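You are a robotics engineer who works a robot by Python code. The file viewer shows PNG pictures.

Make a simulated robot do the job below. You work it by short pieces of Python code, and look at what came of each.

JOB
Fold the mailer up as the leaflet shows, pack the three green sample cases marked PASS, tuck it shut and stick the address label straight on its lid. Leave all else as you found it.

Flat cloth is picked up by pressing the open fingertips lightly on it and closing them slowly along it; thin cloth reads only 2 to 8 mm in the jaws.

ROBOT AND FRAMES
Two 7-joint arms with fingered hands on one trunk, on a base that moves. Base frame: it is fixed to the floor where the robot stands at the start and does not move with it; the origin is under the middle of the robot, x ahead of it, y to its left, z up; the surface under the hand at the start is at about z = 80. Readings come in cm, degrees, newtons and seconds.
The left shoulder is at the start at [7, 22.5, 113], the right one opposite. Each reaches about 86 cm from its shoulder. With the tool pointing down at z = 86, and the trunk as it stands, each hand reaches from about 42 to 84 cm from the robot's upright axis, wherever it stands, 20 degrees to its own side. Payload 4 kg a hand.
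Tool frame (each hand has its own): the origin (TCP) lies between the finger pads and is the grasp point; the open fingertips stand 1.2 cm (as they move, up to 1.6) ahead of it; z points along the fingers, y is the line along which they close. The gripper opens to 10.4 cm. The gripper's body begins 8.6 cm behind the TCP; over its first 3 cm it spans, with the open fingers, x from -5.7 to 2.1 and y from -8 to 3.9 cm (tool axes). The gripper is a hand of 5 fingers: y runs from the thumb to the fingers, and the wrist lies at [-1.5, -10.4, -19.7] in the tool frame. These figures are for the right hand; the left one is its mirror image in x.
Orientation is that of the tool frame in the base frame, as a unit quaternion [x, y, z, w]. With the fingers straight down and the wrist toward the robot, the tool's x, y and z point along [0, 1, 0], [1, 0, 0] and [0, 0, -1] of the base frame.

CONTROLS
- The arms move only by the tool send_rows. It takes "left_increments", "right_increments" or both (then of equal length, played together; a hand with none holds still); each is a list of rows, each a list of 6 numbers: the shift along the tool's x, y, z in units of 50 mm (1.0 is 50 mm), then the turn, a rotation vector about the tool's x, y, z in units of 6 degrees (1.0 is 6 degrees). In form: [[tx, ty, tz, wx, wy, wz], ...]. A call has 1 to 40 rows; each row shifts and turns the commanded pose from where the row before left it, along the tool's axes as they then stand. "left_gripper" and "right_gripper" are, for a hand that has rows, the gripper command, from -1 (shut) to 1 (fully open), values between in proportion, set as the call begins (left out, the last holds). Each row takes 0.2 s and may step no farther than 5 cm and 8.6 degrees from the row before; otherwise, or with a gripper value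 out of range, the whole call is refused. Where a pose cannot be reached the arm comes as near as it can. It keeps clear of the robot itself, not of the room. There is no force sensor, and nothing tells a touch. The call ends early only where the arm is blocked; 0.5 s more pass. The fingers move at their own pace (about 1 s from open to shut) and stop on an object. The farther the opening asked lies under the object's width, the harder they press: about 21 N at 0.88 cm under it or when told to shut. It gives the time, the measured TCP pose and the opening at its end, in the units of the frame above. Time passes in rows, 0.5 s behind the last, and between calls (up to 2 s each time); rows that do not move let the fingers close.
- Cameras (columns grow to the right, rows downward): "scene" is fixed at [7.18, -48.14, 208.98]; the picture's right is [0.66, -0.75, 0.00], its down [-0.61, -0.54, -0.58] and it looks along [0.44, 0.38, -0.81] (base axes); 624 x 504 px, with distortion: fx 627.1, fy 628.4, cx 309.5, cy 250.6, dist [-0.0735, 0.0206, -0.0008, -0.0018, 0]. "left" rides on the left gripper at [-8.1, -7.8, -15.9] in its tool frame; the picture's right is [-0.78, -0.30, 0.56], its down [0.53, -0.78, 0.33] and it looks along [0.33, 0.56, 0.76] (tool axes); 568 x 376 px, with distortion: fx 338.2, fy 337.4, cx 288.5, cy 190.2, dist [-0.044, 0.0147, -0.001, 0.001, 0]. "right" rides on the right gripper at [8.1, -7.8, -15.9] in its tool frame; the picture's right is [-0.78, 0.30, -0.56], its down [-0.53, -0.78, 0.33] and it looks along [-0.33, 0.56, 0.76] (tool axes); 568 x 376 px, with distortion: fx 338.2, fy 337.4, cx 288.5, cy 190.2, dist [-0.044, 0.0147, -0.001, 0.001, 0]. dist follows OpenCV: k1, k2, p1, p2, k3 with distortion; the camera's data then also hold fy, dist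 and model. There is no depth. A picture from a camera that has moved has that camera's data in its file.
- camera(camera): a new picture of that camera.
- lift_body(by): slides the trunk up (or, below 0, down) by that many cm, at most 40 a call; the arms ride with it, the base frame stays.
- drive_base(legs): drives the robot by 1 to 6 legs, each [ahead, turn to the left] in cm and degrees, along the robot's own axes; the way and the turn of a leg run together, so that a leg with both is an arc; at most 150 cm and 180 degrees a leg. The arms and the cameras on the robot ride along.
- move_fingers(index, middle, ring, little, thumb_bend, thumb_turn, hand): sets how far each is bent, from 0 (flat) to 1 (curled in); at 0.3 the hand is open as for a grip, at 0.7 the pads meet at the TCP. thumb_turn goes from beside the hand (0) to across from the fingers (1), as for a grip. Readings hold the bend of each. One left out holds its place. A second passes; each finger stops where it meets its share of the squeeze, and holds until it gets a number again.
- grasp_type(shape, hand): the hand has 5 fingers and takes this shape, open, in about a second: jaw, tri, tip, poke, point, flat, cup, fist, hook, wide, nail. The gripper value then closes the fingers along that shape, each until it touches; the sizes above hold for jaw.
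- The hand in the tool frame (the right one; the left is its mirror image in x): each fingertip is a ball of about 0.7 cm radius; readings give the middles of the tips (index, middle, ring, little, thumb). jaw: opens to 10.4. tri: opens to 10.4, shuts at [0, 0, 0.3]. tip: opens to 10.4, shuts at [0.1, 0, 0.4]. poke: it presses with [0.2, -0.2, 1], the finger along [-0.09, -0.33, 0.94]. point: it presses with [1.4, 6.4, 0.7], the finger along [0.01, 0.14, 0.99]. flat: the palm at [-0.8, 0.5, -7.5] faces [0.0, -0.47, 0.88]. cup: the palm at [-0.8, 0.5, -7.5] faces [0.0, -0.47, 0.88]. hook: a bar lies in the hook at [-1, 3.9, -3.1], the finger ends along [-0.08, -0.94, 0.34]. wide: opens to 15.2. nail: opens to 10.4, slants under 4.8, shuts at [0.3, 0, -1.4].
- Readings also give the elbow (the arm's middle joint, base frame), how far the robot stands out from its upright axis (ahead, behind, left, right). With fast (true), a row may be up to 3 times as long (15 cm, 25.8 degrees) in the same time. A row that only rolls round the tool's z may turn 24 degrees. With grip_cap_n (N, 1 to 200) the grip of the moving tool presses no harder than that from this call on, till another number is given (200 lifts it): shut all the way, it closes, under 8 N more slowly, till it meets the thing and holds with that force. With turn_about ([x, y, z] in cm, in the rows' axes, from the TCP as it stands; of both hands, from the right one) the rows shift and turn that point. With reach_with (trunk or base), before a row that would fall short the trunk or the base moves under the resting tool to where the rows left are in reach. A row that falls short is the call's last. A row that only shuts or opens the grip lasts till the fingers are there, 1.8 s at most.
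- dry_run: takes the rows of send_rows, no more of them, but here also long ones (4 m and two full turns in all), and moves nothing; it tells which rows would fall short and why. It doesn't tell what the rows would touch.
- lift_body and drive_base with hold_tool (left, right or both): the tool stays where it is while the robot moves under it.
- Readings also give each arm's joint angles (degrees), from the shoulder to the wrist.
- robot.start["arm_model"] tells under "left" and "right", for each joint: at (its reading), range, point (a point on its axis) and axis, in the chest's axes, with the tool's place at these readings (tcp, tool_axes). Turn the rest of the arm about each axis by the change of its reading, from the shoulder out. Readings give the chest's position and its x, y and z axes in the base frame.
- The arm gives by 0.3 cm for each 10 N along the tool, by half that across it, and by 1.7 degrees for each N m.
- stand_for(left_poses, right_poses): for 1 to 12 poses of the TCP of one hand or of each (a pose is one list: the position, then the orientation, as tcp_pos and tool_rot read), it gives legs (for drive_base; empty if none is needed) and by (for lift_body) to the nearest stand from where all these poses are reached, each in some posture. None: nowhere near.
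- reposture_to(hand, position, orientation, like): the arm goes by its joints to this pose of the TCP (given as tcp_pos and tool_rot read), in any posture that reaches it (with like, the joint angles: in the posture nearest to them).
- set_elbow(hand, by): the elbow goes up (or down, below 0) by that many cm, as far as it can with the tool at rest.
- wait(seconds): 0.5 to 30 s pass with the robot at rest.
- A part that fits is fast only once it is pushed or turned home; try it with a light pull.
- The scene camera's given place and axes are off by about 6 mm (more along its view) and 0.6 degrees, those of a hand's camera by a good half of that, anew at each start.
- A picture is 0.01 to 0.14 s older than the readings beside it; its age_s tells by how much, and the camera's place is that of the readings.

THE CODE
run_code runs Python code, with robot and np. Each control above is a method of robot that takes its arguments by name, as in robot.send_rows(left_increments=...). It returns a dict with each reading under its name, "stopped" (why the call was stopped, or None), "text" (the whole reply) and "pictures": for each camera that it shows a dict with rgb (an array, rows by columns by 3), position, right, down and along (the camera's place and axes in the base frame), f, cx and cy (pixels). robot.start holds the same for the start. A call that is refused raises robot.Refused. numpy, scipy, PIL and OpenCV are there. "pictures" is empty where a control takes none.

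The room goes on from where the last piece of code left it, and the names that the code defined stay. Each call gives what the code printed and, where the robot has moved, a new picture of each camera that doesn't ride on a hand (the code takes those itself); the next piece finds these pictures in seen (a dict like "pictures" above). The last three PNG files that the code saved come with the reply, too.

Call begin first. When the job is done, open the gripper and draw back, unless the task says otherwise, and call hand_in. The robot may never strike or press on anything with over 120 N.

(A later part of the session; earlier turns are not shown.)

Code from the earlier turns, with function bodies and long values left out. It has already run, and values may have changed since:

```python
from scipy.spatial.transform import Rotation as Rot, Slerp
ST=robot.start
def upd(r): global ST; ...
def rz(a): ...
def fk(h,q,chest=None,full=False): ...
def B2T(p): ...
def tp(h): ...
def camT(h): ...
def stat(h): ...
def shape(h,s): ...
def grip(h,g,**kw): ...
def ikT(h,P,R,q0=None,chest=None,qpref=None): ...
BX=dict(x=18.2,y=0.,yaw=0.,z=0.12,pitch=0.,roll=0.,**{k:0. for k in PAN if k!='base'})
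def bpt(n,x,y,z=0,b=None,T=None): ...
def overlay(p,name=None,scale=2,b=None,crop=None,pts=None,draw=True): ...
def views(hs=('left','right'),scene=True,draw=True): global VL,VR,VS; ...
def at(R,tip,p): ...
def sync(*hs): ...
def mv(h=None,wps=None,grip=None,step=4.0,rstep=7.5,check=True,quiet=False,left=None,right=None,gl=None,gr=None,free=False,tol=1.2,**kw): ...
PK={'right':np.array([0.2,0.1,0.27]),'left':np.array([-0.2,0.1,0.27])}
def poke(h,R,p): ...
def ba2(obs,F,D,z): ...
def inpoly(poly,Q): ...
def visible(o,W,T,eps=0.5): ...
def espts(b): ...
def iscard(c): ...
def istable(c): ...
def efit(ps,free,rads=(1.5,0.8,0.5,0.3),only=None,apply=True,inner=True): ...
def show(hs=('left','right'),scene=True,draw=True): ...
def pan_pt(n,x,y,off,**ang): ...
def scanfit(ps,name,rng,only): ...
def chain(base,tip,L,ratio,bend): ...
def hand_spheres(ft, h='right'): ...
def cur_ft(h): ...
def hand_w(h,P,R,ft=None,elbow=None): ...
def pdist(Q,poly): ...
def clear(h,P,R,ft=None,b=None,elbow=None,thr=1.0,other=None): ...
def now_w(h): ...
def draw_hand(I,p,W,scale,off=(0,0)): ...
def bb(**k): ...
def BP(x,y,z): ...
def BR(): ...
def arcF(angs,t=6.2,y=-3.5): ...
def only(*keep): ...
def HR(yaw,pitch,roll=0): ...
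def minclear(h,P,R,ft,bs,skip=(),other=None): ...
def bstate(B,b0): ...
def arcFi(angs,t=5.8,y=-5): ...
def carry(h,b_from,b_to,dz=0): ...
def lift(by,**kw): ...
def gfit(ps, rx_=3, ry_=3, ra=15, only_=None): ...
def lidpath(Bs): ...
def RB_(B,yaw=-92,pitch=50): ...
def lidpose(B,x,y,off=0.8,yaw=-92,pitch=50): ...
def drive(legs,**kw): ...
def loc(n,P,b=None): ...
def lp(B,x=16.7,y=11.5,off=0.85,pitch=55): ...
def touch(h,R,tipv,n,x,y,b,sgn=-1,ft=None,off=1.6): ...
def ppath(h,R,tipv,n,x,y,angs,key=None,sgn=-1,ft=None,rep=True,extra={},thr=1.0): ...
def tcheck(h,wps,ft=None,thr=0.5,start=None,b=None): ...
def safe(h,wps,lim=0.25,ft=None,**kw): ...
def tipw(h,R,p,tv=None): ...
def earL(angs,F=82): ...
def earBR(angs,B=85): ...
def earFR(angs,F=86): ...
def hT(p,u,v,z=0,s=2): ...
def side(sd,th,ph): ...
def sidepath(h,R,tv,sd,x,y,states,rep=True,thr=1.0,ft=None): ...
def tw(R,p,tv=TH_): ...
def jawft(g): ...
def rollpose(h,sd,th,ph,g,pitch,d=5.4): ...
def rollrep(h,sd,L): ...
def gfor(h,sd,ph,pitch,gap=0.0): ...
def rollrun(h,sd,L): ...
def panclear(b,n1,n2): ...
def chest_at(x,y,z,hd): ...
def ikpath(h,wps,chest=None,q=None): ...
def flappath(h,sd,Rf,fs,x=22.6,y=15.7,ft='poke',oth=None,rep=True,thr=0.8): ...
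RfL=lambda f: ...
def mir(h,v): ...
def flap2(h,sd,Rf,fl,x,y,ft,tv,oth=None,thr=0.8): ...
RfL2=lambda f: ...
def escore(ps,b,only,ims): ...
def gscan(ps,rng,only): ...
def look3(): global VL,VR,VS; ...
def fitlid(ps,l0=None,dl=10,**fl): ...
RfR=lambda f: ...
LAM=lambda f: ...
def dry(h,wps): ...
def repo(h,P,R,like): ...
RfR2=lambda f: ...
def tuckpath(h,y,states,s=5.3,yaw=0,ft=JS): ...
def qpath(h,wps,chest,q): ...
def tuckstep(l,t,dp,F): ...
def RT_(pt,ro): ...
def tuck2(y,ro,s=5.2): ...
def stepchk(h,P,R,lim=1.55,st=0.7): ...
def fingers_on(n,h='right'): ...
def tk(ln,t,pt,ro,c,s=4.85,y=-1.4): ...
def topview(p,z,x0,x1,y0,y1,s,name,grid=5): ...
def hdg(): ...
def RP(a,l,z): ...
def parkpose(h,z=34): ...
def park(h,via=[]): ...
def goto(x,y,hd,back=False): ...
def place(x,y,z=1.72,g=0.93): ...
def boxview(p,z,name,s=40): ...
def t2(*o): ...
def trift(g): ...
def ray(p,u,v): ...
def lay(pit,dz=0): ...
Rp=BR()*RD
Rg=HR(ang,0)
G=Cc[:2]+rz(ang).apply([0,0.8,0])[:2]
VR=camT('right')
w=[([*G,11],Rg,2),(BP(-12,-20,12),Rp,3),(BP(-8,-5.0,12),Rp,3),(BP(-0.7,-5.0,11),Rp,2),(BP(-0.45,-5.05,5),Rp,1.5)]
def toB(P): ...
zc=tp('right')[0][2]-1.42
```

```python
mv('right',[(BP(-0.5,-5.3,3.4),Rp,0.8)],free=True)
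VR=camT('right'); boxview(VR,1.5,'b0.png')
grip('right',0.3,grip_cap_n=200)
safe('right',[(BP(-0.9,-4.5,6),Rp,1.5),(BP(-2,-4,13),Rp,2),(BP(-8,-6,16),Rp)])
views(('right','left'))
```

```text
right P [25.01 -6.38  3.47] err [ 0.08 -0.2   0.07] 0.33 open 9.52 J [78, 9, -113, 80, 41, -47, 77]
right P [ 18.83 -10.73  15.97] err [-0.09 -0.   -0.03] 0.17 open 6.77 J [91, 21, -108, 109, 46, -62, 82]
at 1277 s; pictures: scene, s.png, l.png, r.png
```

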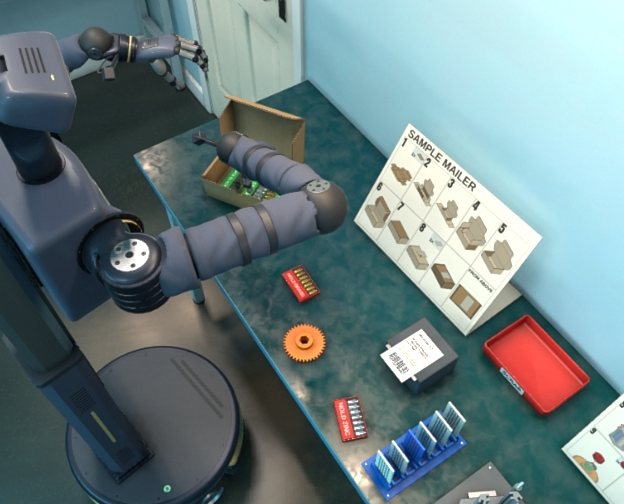

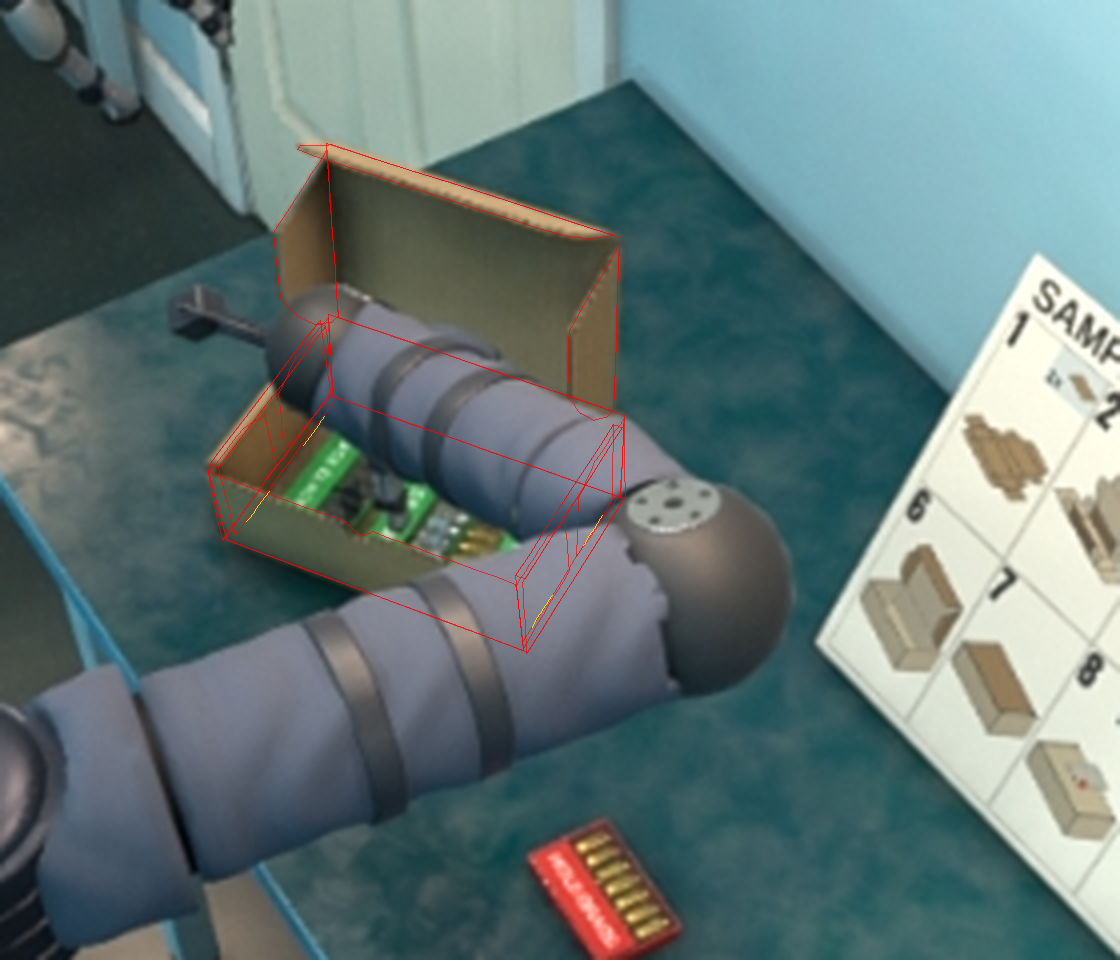

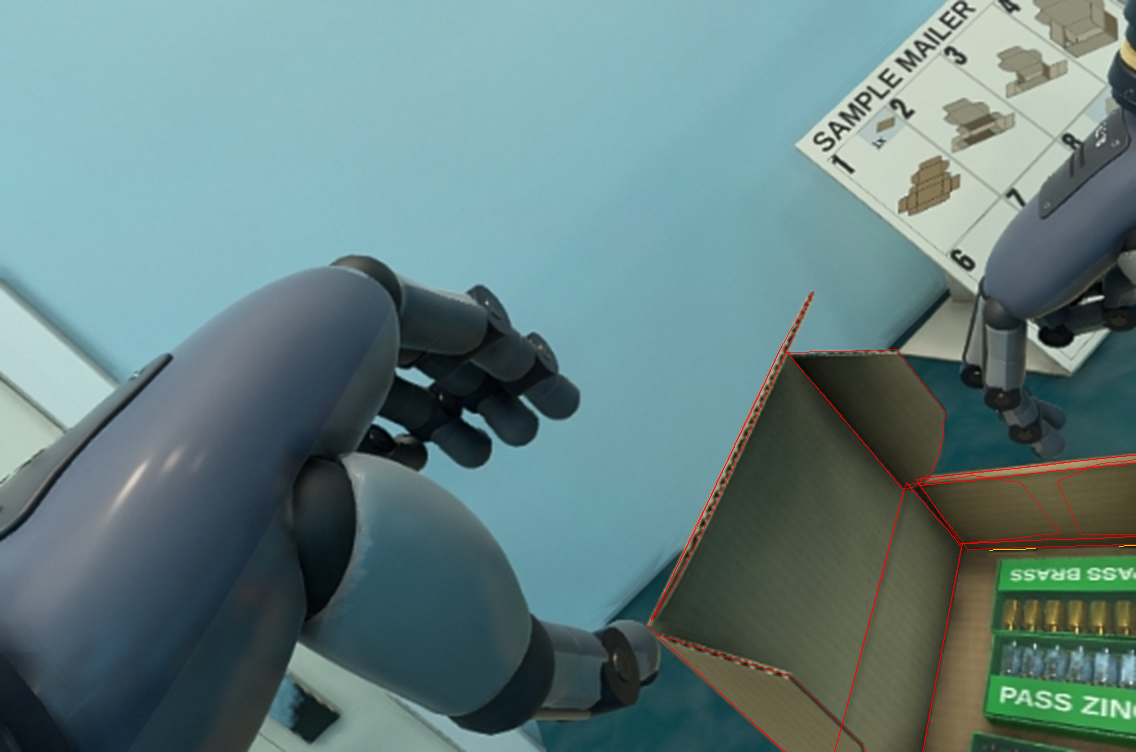

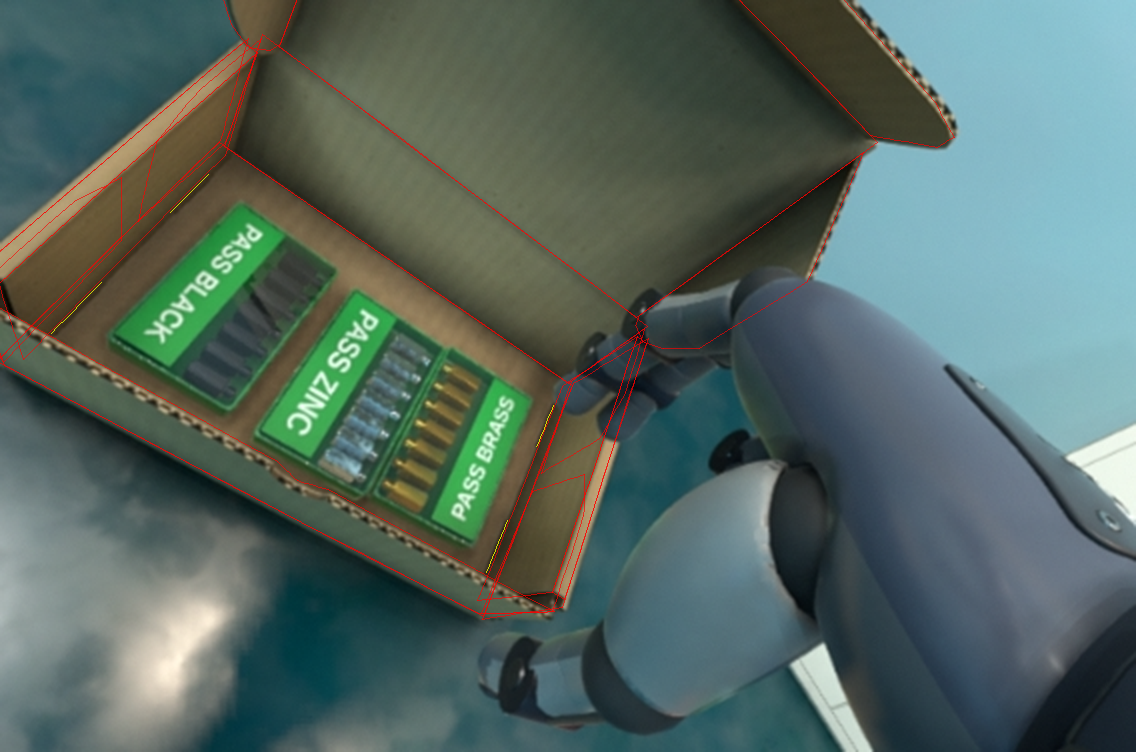

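```python
def bx(th,ph,B=84): return bb(B=B,lid=180-th-B,tuck=ph)
FD=np.array([-0.09,-0.33,0.94]); FD/=np.linalg.norm(FD)
def Rpush(beta,psi):
    # finger vertical (down), spun by psi, then tilted so that it comes from direction beta (90 = above, 180 = front)
    R0=Rot.align_vectors([[0,0,-1],[1,0,0]],[FD,[0,1,0]],weights=[100,1])[0]
    return BR()*Rot.from_euler('y',-(beta-90),degrees=True)*rz(psi)*R0
def push(th,ph,beta,psi,s=4.2,off=0.8,B=84,y=0):
    R=Rpush(beta,psi); return at(R,PK['right'],bpt('tuck',29.3+s,y,-off,b=bx(th,ph,B))),R
print(BR().inv().apply(Rpush(150,90).apply(FD)).round(2), toB(bpt('tuck',33.5,0,-0.8,b=bx(25,100))).round(2))
seq=[(95,58,80),(95,80,90),(70,80,110),(50,80,128),(35,80,140),(33,103,148),(18,100,155)]
def Rstop(tau,pit=0,dy=0): return BR()*rz(dy)*Rot.from_euler('y',tau,degrees=True)*HR(-90,pit)
print(BR().inv().apply(Rstop(45).apply([0,0,1])).round(2))
ftL=jawft(0.8)
def stoppose(tau,pit=0,z=4.5,y=0,ft=ftL):
    best=None
    for dy in np.arange(-12,12,0.5):
        R=Rstop(tau,pit,dy); t=BR().inv().apply(R.apply(mir('left',ft))); e=abs(t[:4,0].min()-t[4,0])
        if best is None or e<best[0]: best=(e,R,t)
    e,R,t=best; i=t[:4,0].argmin(); mid=(ft[i]+ft[4])/2
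    return at(R,mir('left',mid),bpt('B',7.4+z,y,-0.8)),R
seedsR=[[60,30,-60,90,40,-50,50],[20,40,-10,100,80,-50,-10],[10,30,20,100,60,-20,-60]]
def bestpath(h,w,ch,seeds):
    return max((ikpath(h,w,ch,np.array(s,float)) for s in seeds),key=lambda x:x[0])
for ch in [(-30,-22,40,9),(-29,-5,40,0),(-29,5,40,-15),(-27,15,40,-25),(-24,28,40,-40)]:
    c=chest_at(*ch); print('stand',ch)
    for psi in (0,30,60,90):
        w=[push(a,b_,be,psi) for a,b_,be in seq]; print('  R psi',psi,bestpath('right',w,c,seedsR))
    for tau in (35,50):
        print('  L tau',tau,bestpath('left',[stoppose(tau)],c,seedsR))
```

```text
[ 0.87 -0.   -0.5 ] [-6.83 -0.    9.74]
[-0.71 -0.   -0.71]
stand (-30, -22, 40, 9)
  R psi 0 (27.2, [86, 4, -80, 79, 50, -67, 58], [30, 15, -89, 81, -104, -70, 132])
  R psi 30 (29.6, [80, 7, -69, 70, 77, -56, 10], [7, 13, -44, 88, -8, 30, -4])
  R psi 60 (17.1, [80, -6, -56, 36, 101, -74, -43], [6, 6, -26, 95, 97, -46, -133])
  R psi 90 (-5.4, [83, -14, -43, 18, 98, -96, -72], [30, 23, -51, 99, 86, -42, -116])
  L tau 35 (-2.2, [71, 8, -29, 3, 76, -91, -65], [71, 8, -29, 3, 76, -91, -65])
  L tau 50 (-5.6, [70, 9, -26, 3, 77, -99, -58], [70, 9, -26, 3, 77, -99, -58])
stand (-29, -5, 40, 0)
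  R psi 0 (16.6, [83, 20, -76, 98, 55, -66, 49], [-6, 16, -34, 92, 7, 44, 4])
  R psi 30 (23.6, [75, 20, -64, 84, 84, -62, 0], [17, 38, -61, 94, 17, 43, -10])
  R psi 60 (30.9, [76, 8, -56, 56, 106, -81, -44], [2, 10, -11, 98, 103, -69, -133])
  R psi 90 (-2.5, [84, -9, -50, 18, 106, -108, -78], [17, 26, -29, 103, 95, -67, -131])
  L tau 35 (38.1, [55, 19, -48, 47, 96, -77, -34], [55, 19, -48, 47, 96, -77, -34])
  L tau 50 (-0.6, [66, 4, -31, 5, 88, -90, -50], [66, 4, -31, 5, 88, -90, -50])
stand (-29, 5, 40, -15)
  R psi 0 (24.4, [81, 14, -74, 91, 64, -61, 31], [5, 21, -42, 85, 3, 48, 19])
  R psi 30 (23.2, [77, 9, -63, 71, 94, -67, -19], [4, 0, -5, 82, 115, -76, -129])
  R psi 60 (14.7, [83, -8, -57, 30, 109, -92, -62], [15, 11, -17, 83, 108, -81, -135])
  R psi 90 (-7.3, [84, -14, -51, 20, 105, -111, -83], [29, 21, -35, 88, 103, -80, -140])
  L tau 35 (47.8, [45, 32, -43, 68, 94, -67, -18], [45, 32, -43, 68, 94, -67, -18])
  L tau 50 (36.6, [45, 25, -34, 51, 100, -78, -25], [45, 25, -34, 51, 100, -78, -25])
stand (-27, 15, 40, -25)
  R psi 0 (30.2, [80, 15, -71, 88, 73, -60, 15], [20, 29, -58, 78, 15, 56, 23])
  R psi 30 (26.3, [77, 7, -61, 64, 100, -73, -32], [13, 3, -6, 71, 118, -87, -126])
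  R psi 60 (-136.4, [91, -21, -46, 3, 97, -104, -83], [136, -22, -81, 3, 90, -114, -171])
  R psi 90 (-12.7, [85, -16, -56, 19, 107, -112, -90], [37, 20, -38, 75, 109, -91, -149])
  L tau 35 (57.9, [40, 38, -44, 79, 90, -57, -4], [40, 38, -44, 79, 90, -57, -4])
  L tau 50 (46.3, [36, 30, -30, 67, 96, -69, -13], [36, 30, -30, 67, 96, -69, -13])
stand (-24, 28, 40, -40)
  R psi 0 (19.9, [79, 8, -67, 73, 87, -62, -11], [20, -3, 1, 55, 120, -86, -110])
  R psi 30 (10.6, [83, -7, -60, 36, 107, -85, -56], [38, 2, -11, 34, 118, -104, -133])
  R psi 60 (-135.3, [91, -22, -58, 3, 107, -109, -89], [134, -22, -76, 3, 98, -114, -171])
  R psi 90 (-110.0, [92, -22, -65, 4, 109, -114, -108], [116, -22, -73, 3, 94, -114, -171])
  L tau 35 (56.1, [39, 46, -50, 88, 82, -44, 16], [39, 46, -50, 88, 82, -44, 16])
  L tau 50 (58.3, [28, 35, -27, 78, 92, -55, 0], [28, 35, -27, 78, 92, -55, 0])
at 1277 s; pictures: none, as the robot has not moved
```

```python
c=chest_at(-29,3,40,-10)
for tau,pit in [(35,0),(45,0),(55,0),(45,15)]:
    P,R=stoppose(tau,pit); m=bestpath('left',[(P,R)],c,seedsR); q=np.array(m[1],float)
    print(tau,pit,m[:2],clear('left',P,R,ftL,bx(95,58),elbow=fk('left',q,c,True)[2][3],thr=2.5))
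P,R=stoppose(45); oth=hand_w('left',P,R,ftL,fk('left',np.array(bestpath('left',[(P,R)],c,seedsR)[1],float),c,True)[2][3])[0]
seq=[(95,58,85),(95,80,90),(70,80,108),(50,80,122),(35,80,132),(33,103,138),(18,100,142)]
for psi in (20,40,55):
    print('psi',psi); q=np.array([76,10,-60,70,90,-65,-10.])
    for a,b_,be in seq:
        P,R=push(a,b_,be,psi); q,e1,e2=ikT('right',P,R,q,c); el=fk('right',q,c,True)[2][3]
        print('  ',a,b_,np.round(q).astype(int).tolist(),round(e1,1),el.round(0),clear('right',P,R,'poke',bx(a,b_),elbow=el,thr=2,other=oth))
```

```text
35 0 (45.4, [49, 27, -46, 62, 94, -70, -22]) {'cam/lid': -0.09, 'cam/tuck': -0.09, 'idxT/B': -0.04, 'thbT/B': 0.02, 'idx/B': 0.68, 'thb/B': 0.84, 'cam/fL': 0.85, 'thb/lid': 1.08, 'idx/lid': 1.11, 'thbT/lid': 1.13, 'idxT/lid': 1.21, 'midT/B': 1.43, 'mid/B': 2.16, 'rngT/table': 2.31}
45 0 (38.2, [49, 23, -40, 51, 98, -77, -26]) {'thbT/B': -0.01, 'idxT/B': -0.01, 'idx/B': 0.93, 'thb/B': 1.16, 'midT/B': 1.29, 'idx/lid': 1.46, 'thb/lid': 1.48, 'idxT/lid': 1.48, 'thbT/lid': 1.53, 'rngT/table': 1.87, 'litT/table': 2.01, 'mid/B': 2.23}
55 0 (30.1, [52, 17, -34, 35, 100, -85, -32]) {'idxT/B': -0.03, 'thbT/B': 0.01, 'midT/B': 1.06, 'idx/B': 1.12, 'litT/table': 1.22, 'thb/B': 1.48, 'rngT/table': 1.48, 'idx/lid': 1.69, 'idxT/lid': 1.7, 'thb/lid': 1.9, 'thbT/lid': 1.9, 'lit/table': 1.94, 'mid/B': 2.19, 'rng/table': 2.4, 'rngT/B': 2.43}
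45 15 (37.8, [44, 21, -30, 51, 100, -77, -36]) {'idxT/B': -0.14, 'thbT/B': 0.12, 'idxT/lid': 0.77, 'idx/B': 0.81, 'idx/lid': 0.87, 'midT/B': 1.14, 'thb/B': 1.3, 'mid/B': 2.08, 'thb/lid': 2.11, 'thbT/lid': 2.21, 'midT/lid': 2.43, 'mid/lid': 2.45}
psi 20
   95 58 [74, 19, -64, 88, 79, -57, 2] 0.0 [  3. -35.  32.] {'idxT/tuck': -0.0, 'thb/tuck': 0.76, 'thbT/tuck': 0.81, 'idx/tuck': 1.38}
   95 80 [69, 23, -63, 94, 74, -53, 2] 0.0 [  1. -36.  30.] {'idxT/tuck': -0.02, 'thb/tuck': 1.48, 'idx/tuck': 1.49, 'thbT/tuck': 1.53}
   70 80 [50, 37, -57, 115, 62, -34, -1] 0.0 [ -8. -42.  23.] {'idxT/tuck': -0.03, 'idx/tuck': 1.5, 'thb/tuck': 1.79, 'thbT/tuck': 1.84}
   50 80 [39, 47, -63, 118, 62, -7, -14] 0.0 [-15. -46.  22.] {'idxT/tuck': -0.04, 'idx/tuck': 1.49}
   35 80 [36, 50, -73, 113, 45, 16, -6] 0.0 [-16. -46.  22.] {'idxT/tuck': -0.04, 'idx/tuck': 1.47}
   33 103 [31, 45, -69, 106, 32, 24, 1] 0.0 [-17. -44.  19.] {'idxT/tuck': -0.06, 'idx/tuck': 1.28}
   18 100 [24, 42, -65, 97, 21, 33, 5] 0.0 [-19. -43.  17.] {'idxT/tuck': -0.07, 'idxT/F': 0.6, 'idx/F': 1.01, 'idx/tuck': 1.16, 'wrist/table': 1.4, 'thb/F': 1.81, 'mid/F': 1.84, 'thbT/F': 1.86, 'midT/F': 1.86}
psi 40
   95 58 [72, 13, -57, 72, 97, -69, -30] 0.0 [  4. -31.  31.] {'idxT/tuck': -0.01, 'thb/tuck': 0.68, 'thbT/tuck': 0.73, 'idx/tuck': 1.36}
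   95 80 [67, 16, -55, 79, 94, -65, -31] 0.0 [  2. -33.  29.] {'idxT/tuck': -0.03, 'thb/tuck': 1.44, 'idx/tuck': 1.48, 'thbT/tuck': 1.49}
   70 80 [46, 28, -43, 103, 90, -54, -42] 0.0 [ -6. -38.  20.] {'idxT/tuck': -0.03, 'idx/tuck': 1.49, 'thb/tuck': 1.75, 'thbT/tuck': 1.8}
   50 80 [23, 27, -29, 110, 93, -52, -65] 0.0 [-15. -37.  13.] {'idxT/tuck': -0.04, 'idx/tuck': 1.49}
   35 80 [9, 19, -17, 107, 98, -58, -89] 0.0 [-21. -32.   9.] {'idxT/tuck': -0.04, 'idx/tuck': 1.47}
   33 103 [7, 14, -14, 101, 102, -61, -101] 0.0 [-21. -29.   8.] {'idxT/tuck': -0.05, 'idx/tuck': 1.3}
   18 100 [4, 10, -11, 95, 105, -67, -114] 0.0 [-23. -26.   8.] {'idxT/tuck': -0.06, 'idxT/F': 0.56, 'idx/F': 0.94, 'idx/tuck': 1.18, 'thb/F': 1.43, 'thbT/F': 1.48, 'mid/F': 2.0}
psi 55
   95 58 [75, 6, -56, 56, 106, -81, -49] 0.0 [  5. -28.  33.] {'idxT/tuck': -0.02, 'thb/tuck': 0.82, 'thbT/tuck': 0.87, 'idx/tuck': 1.33}
   95 80 [71, 10, -54, 65, 104, -77, -51] 0.0 [  4. -30.  30.] {'idxT/tuck': -0.03, 'idx/tuck': 1.47, 'thb/tuck': 1.55, 'thbT/tuck': 1.6}
   70 80 [51, 23, -43, 93, 100, -67, -58] 0.0 [ -4. -36.  22.] {'idxT/tuck': -0.04, 'idx/tuck': 1.49, 'thb/tuck': 1.82, 'thbT/tuck': 1.87}
   50 80 [32, 26, -32, 103, 99, -64, -76] 0.0 [-11. -37.  15.] {'idxT/tuck': -0.04, 'idx/tuck': 1.49}
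   35 80 [18, 23, -23, 103, 101, -66, -94] 0.0 [-17. -34.  11.] {'idxT/tuck': -0.04, 'idx/tuck': 1.47}
   33 103 [16, 18, -20, 98, 102, -68, -105] 0.0 [-18. -32.  10.] {'idxT/tuck': -0.05, 'idx/tuck': 1.31}
   18 100 [11, 15, -17, 93, 104, -71, -117] 0.0 [-20. -30.   9.] {'idxT/tuck': -0.05, 'idxT/F': 0.53, 'idx/F': 0.89, 'thb/F': 1.09, 'thbT/F': 1.14, 'idx/tuck': 1.2, 'rng/lid': 1.86, 'rng/tuck': 1.86}
at 1277 s; pictures: none, as the robot has not moved
```

```python
park('right',via=[(BP(-12,-12,24),Rp)])
stat('right')
shape('right','poke'); grip('left',0.8)
goto(-29,5,-12)
lift(-2)
stat('right'); stat('left'); print(cur_ft('right'),cur_ft('left'))
views()
```

```text
right P [ 22.91 -36.48  33.98] err [-0.05  0.18 -0.02] 0.32 open 6.77 J [104, 88, -104, 129, 72, -19, 19]
right P [ 22.92 -36.64  33.98] open 6.77 bend [0.44, 0.44, 0.95, 0.96, 0.44, 0.99] J [10, 70, 0, 129, 75, -38, 6]
right P [ 22.92 -36.64  33.98] open 6.77 bend [0.44, 0.44, 0.95, 0.96, 0.44, 0.99] J [10, 70, 0, 129, 75, -38, 6]
[[0.0, 77.5], [26.4, 0.0], [0.0, -99.0]]
chest [-29.5   4.8  44.1] -11.6
chest [-29.5   4.8  42.3]
right P [ 14.81 -28.63  32.14] open 0.0 bend [0.74, 0.93, 0.95, 0.96, 1.0, 0.86] J [10, 70, 0, 129, 75, -38, 6]
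left P [24.25 18.53 32.04] open 9.46 bend [0.34, 0.34, 0.34, 0.34, 0.33, 0.98] J [9, 70, 1, 129, 75, -39, 6]
[[ 0.45 -0.9  -0.09]
 [-0.86 -0.4  -4.73]
 [-2.46 -0.72 -5.54]
 [-3.83 -0.81 -6.12]
 [ 1.6   0.67 -3.8 ]] [[ 0.51  5.43  0.38]
 [-1.16  5.37  0.42]
 [-2.7   5.45 -0.02]
 [-4.28  5.31 -1.75]
 [-0.04 -5.44  0.27]]
at 1297 s; pictures: scene, s.png, l.png, r.png
```

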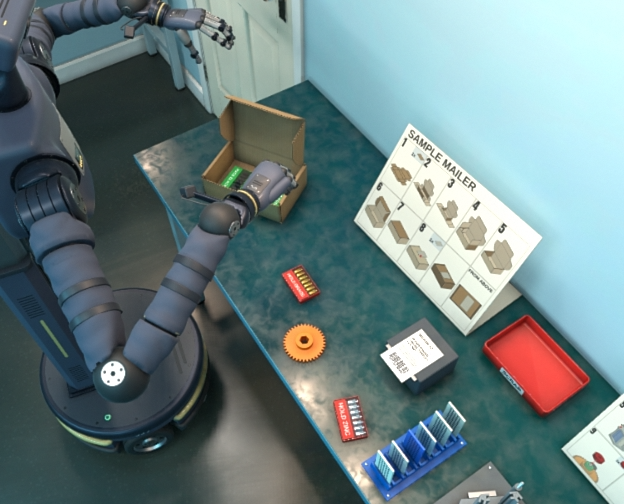

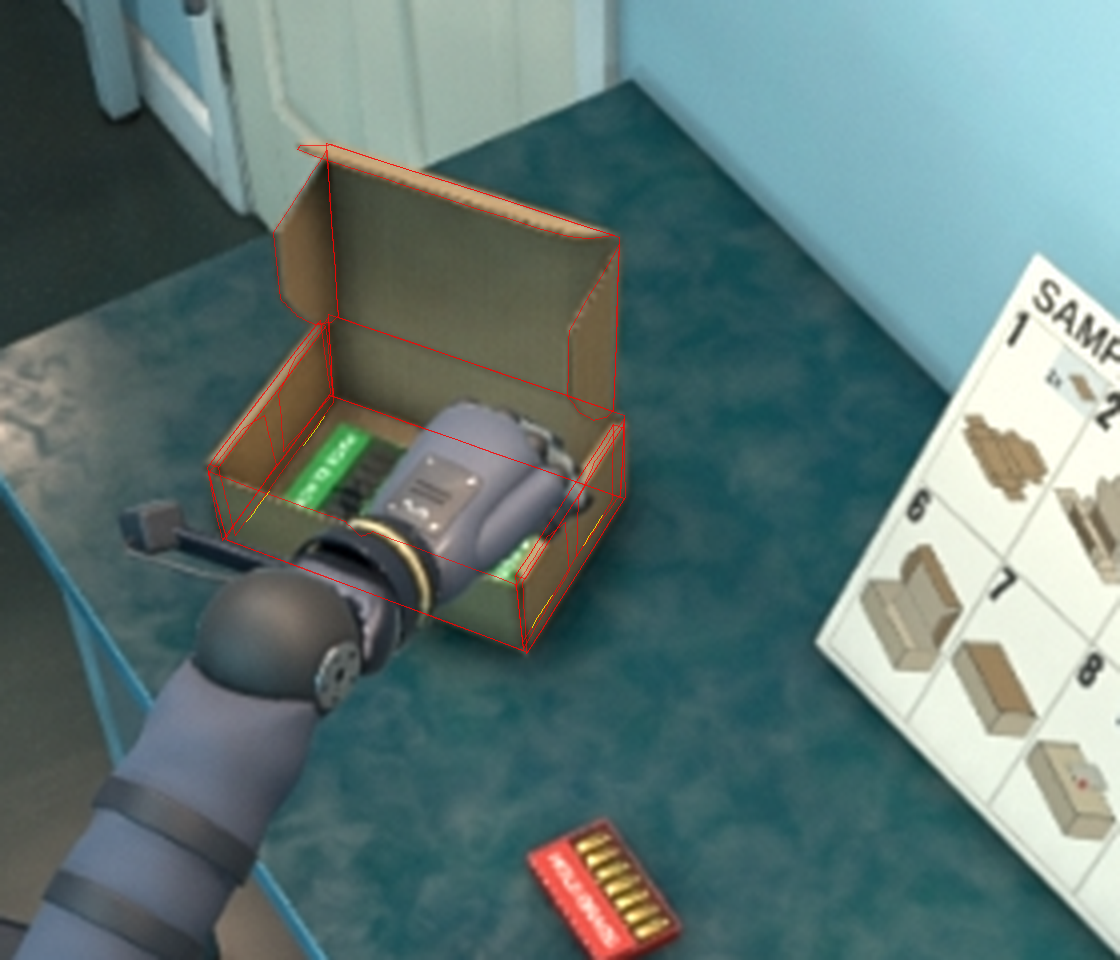

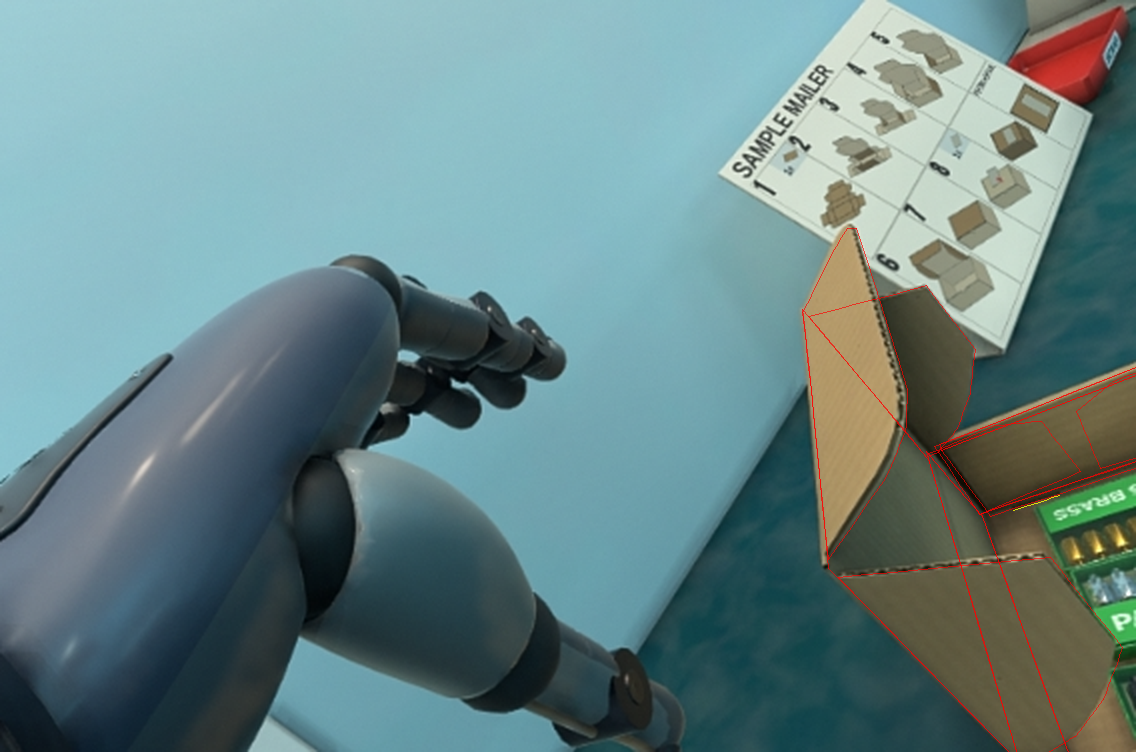

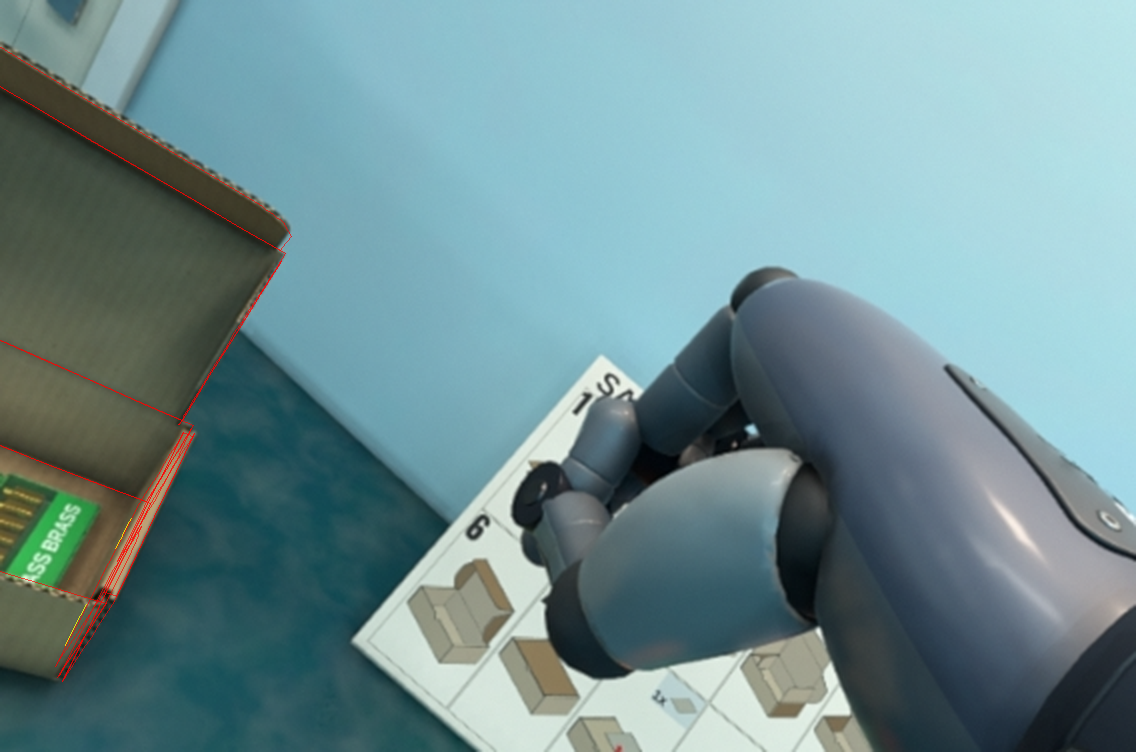

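```python
shape('right','jaw'); upd(robot.wait(seconds=1.5)); print(cur_ft('right'))
shape('right','poke'); upd(robot.wait(seconds=2)); print(cur_ft('right')); stat('right')
VR=camT('right'); overlay(VR,'r.png',2)
```

```text
[[ 0.54  5.42  0.3 ]
 [-1.09  5.89  0.42]
 [-2.66  5.93  0.13]
 [-4.26  5.6  -1.91]
 [ 0.06 -5.83  0.1 ]]
[[ 0.24  0.14  0.33]
 [-0.87 -0.46 -4.7 ]
 [-2.48 -0.79 -5.64]
 [-3.74 -0.87 -6.13]
 [ 0.61 -0.34 -4.17]]
right P [ 14.94 -28.85  31.85] open 0.0 bend [0.71, 0.93, 0.95, 0.96, 1.0, 1.0] J [9, 70, 1, 129, 75, -38, 6]
at 1303 s; pictures: scene, r.png
```

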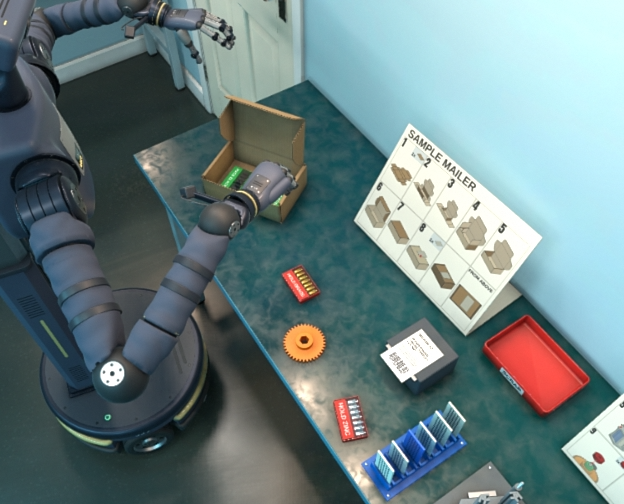

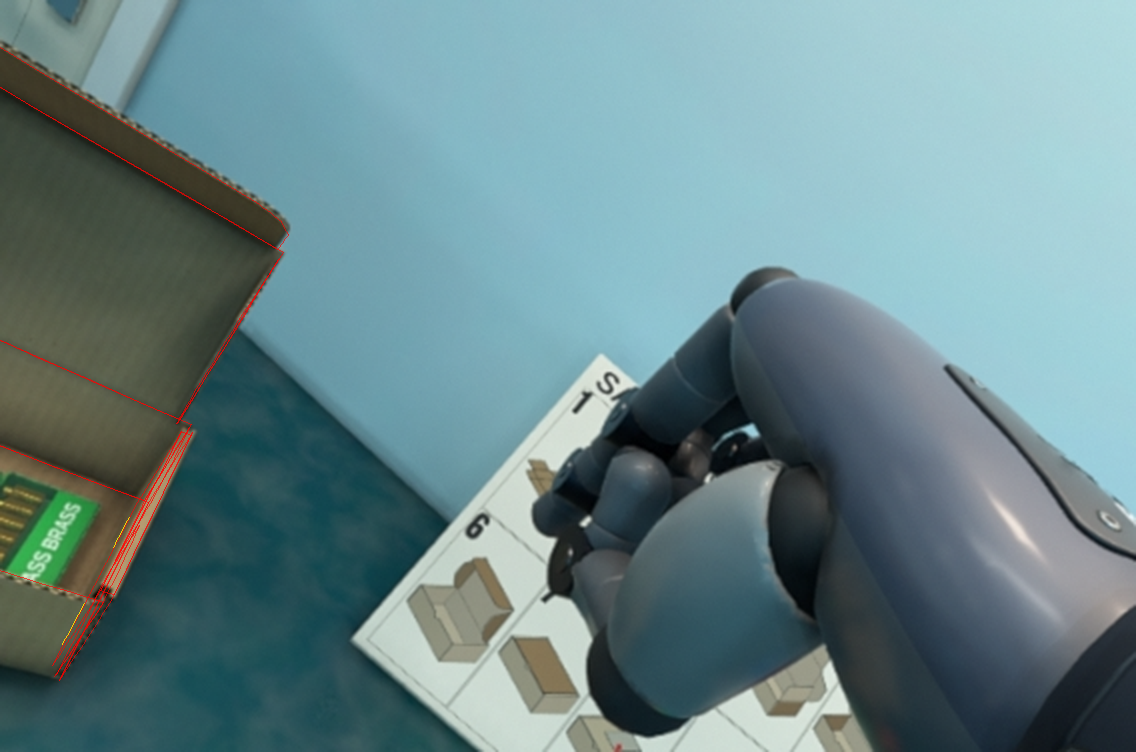

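```python
sync()
ftL=cur_ft('left'); PL,RL=stoppose(46,0,z=4.3,ft=ftL)
ex=BR().apply([1,0,0]); ey=BR().apply([0,1,0])
w=[(PL+5*ex+10*ey+[0,0,20],RL),(PL+3.5*ex+5*ey+[0,0,8],RL),(PL+2.2*ex+[0,0,1.5],RL,2),(PL+1.0*ex,RL,1)]
print(tcheck('left',w,thr=2),dry('left',w+[(PL,RL)]))
safe('left',w)
print(B2T(ST['left_elbow']).round(1))
views(('left',))
```

```text
{'thbT/B': (0.98, 3, 1.0), 'idxT/B': (0.98, 3, 1.0), 'rngT/table': (1.72, 3, 1.0), 'litT/table': (1.79, 3, 1.0), 'idx/B': (1.95, 3, 1.0)} every row is in reach
left P [31.01  3.84  4.36] err [-0.06 -0.06  0.01] 0.05 open 9.46 J [50, 19, -38, 40, 97, -77, -32]
[ 8.9 29.7 23. ]
at 1307 s; pictures: scene, s.png, l.png
```

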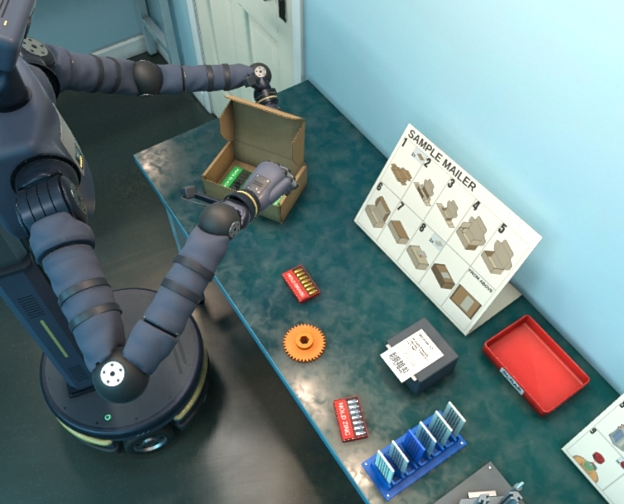

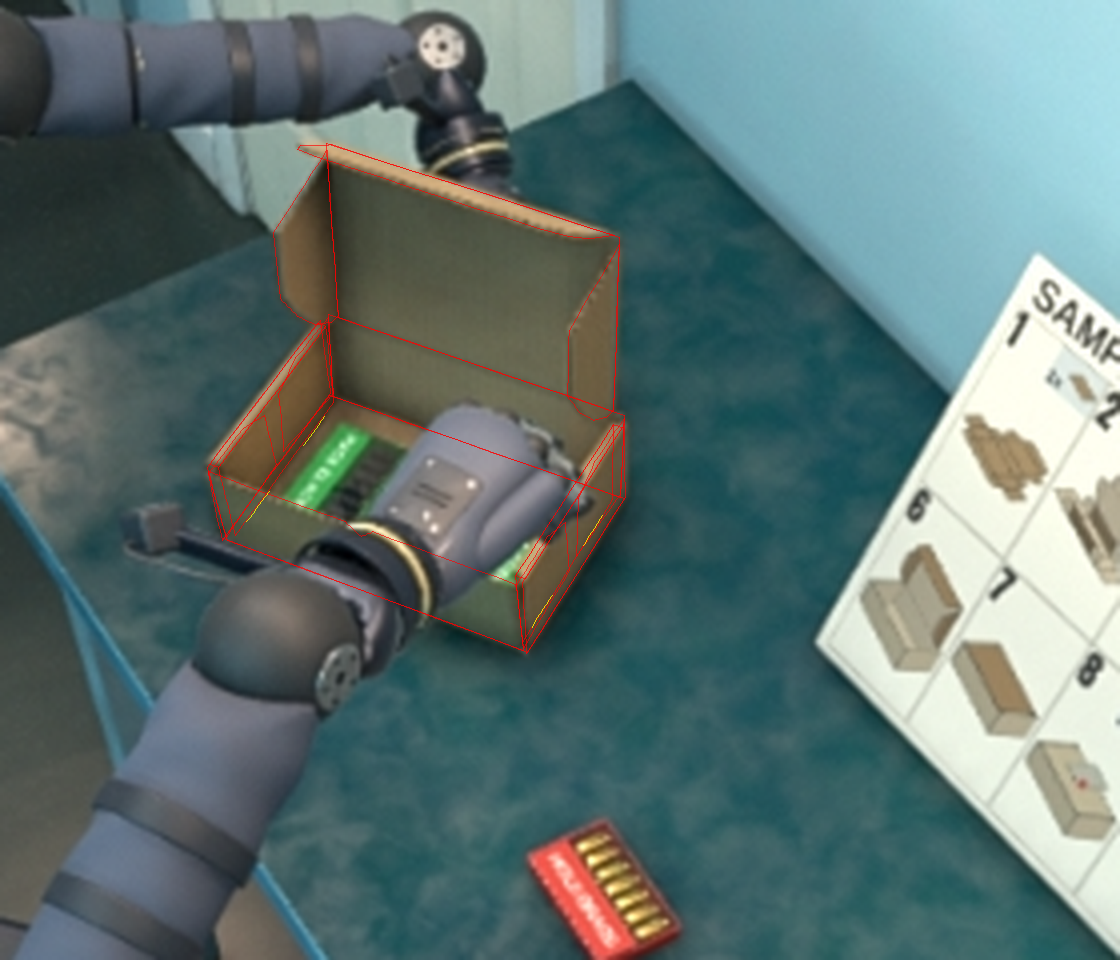

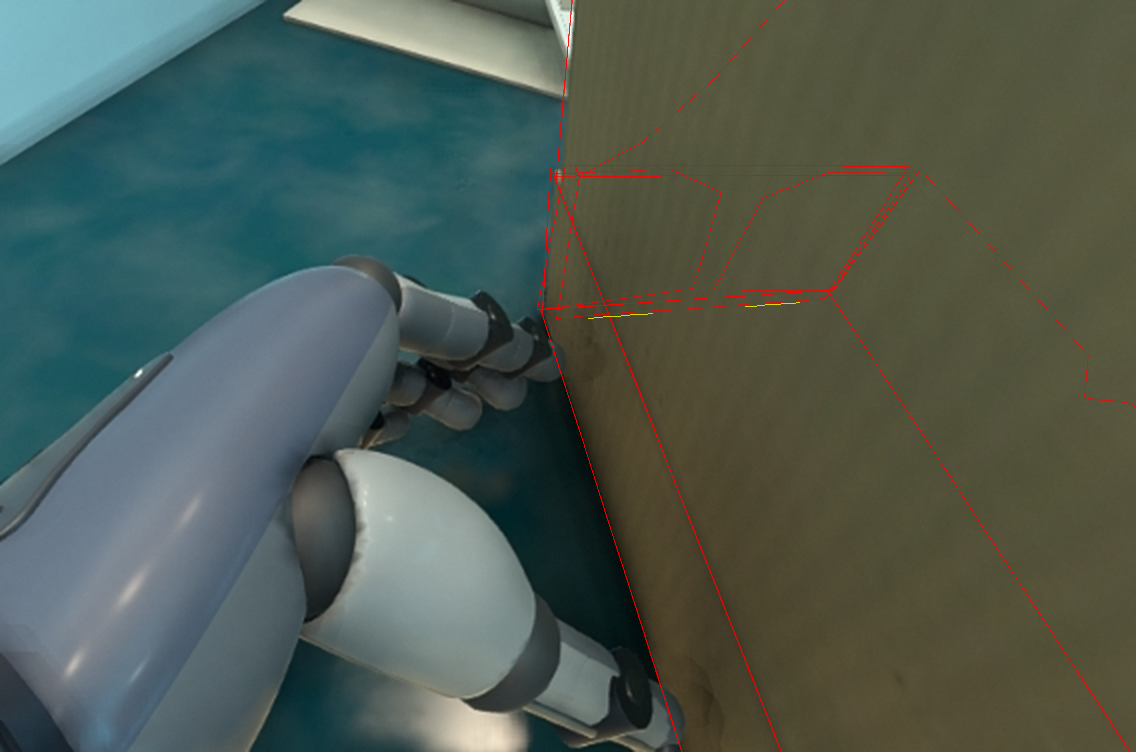

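```python
mv('left',[(PL+0.03*ex,RL,0.4)])
PSI=35
def pp(th,ph,be,off=0.8,B=84,s0=4.9,ds=0):
    s=s0+ds+0.7*np.radians((be-85)-((180-th+ph)-143))
    return push(th,ph,be,PSI,s=s,off=off,B=B)
P0,R0=pp(95,58,85,off=2.2)
w=[(P0+[-6,-8,5],R0),(P0+[0,0,1.5],R0),(P0,R0,1)]
seq=[(95,58,85),(88,64,90),(80,70,95),(70,77,104),(60,82,112),(50,82,121),(42,82,127),(35,82,132),(33,103,138),(18,100,142)]
print(tcheck('right',w,thr=2),dry('right',w+[pp(*a) for a in seq]))
safe('right',w)
print(B2T(ST['right_elbow']).round(1))
views()
```

```text
left P [30.32  3.57  4.36] err [0.07 0.18 0.01] 0.12 open 9.46 J [49, 20, -40, 45, 99, -76, -30]
{'idxT/tuck': (1.38, 2, 1.0)} every row is in reach
right P [28.29  2.07 27.01] err [-0.24  0.11  0.2 ] 0.39 open 0.0 J [67, 10, -48, 74, 86, -73, -25]
[  1.8 -28.7  30.3]
at 1311 s; pictures: scene, s.png, l.png, r.png
```

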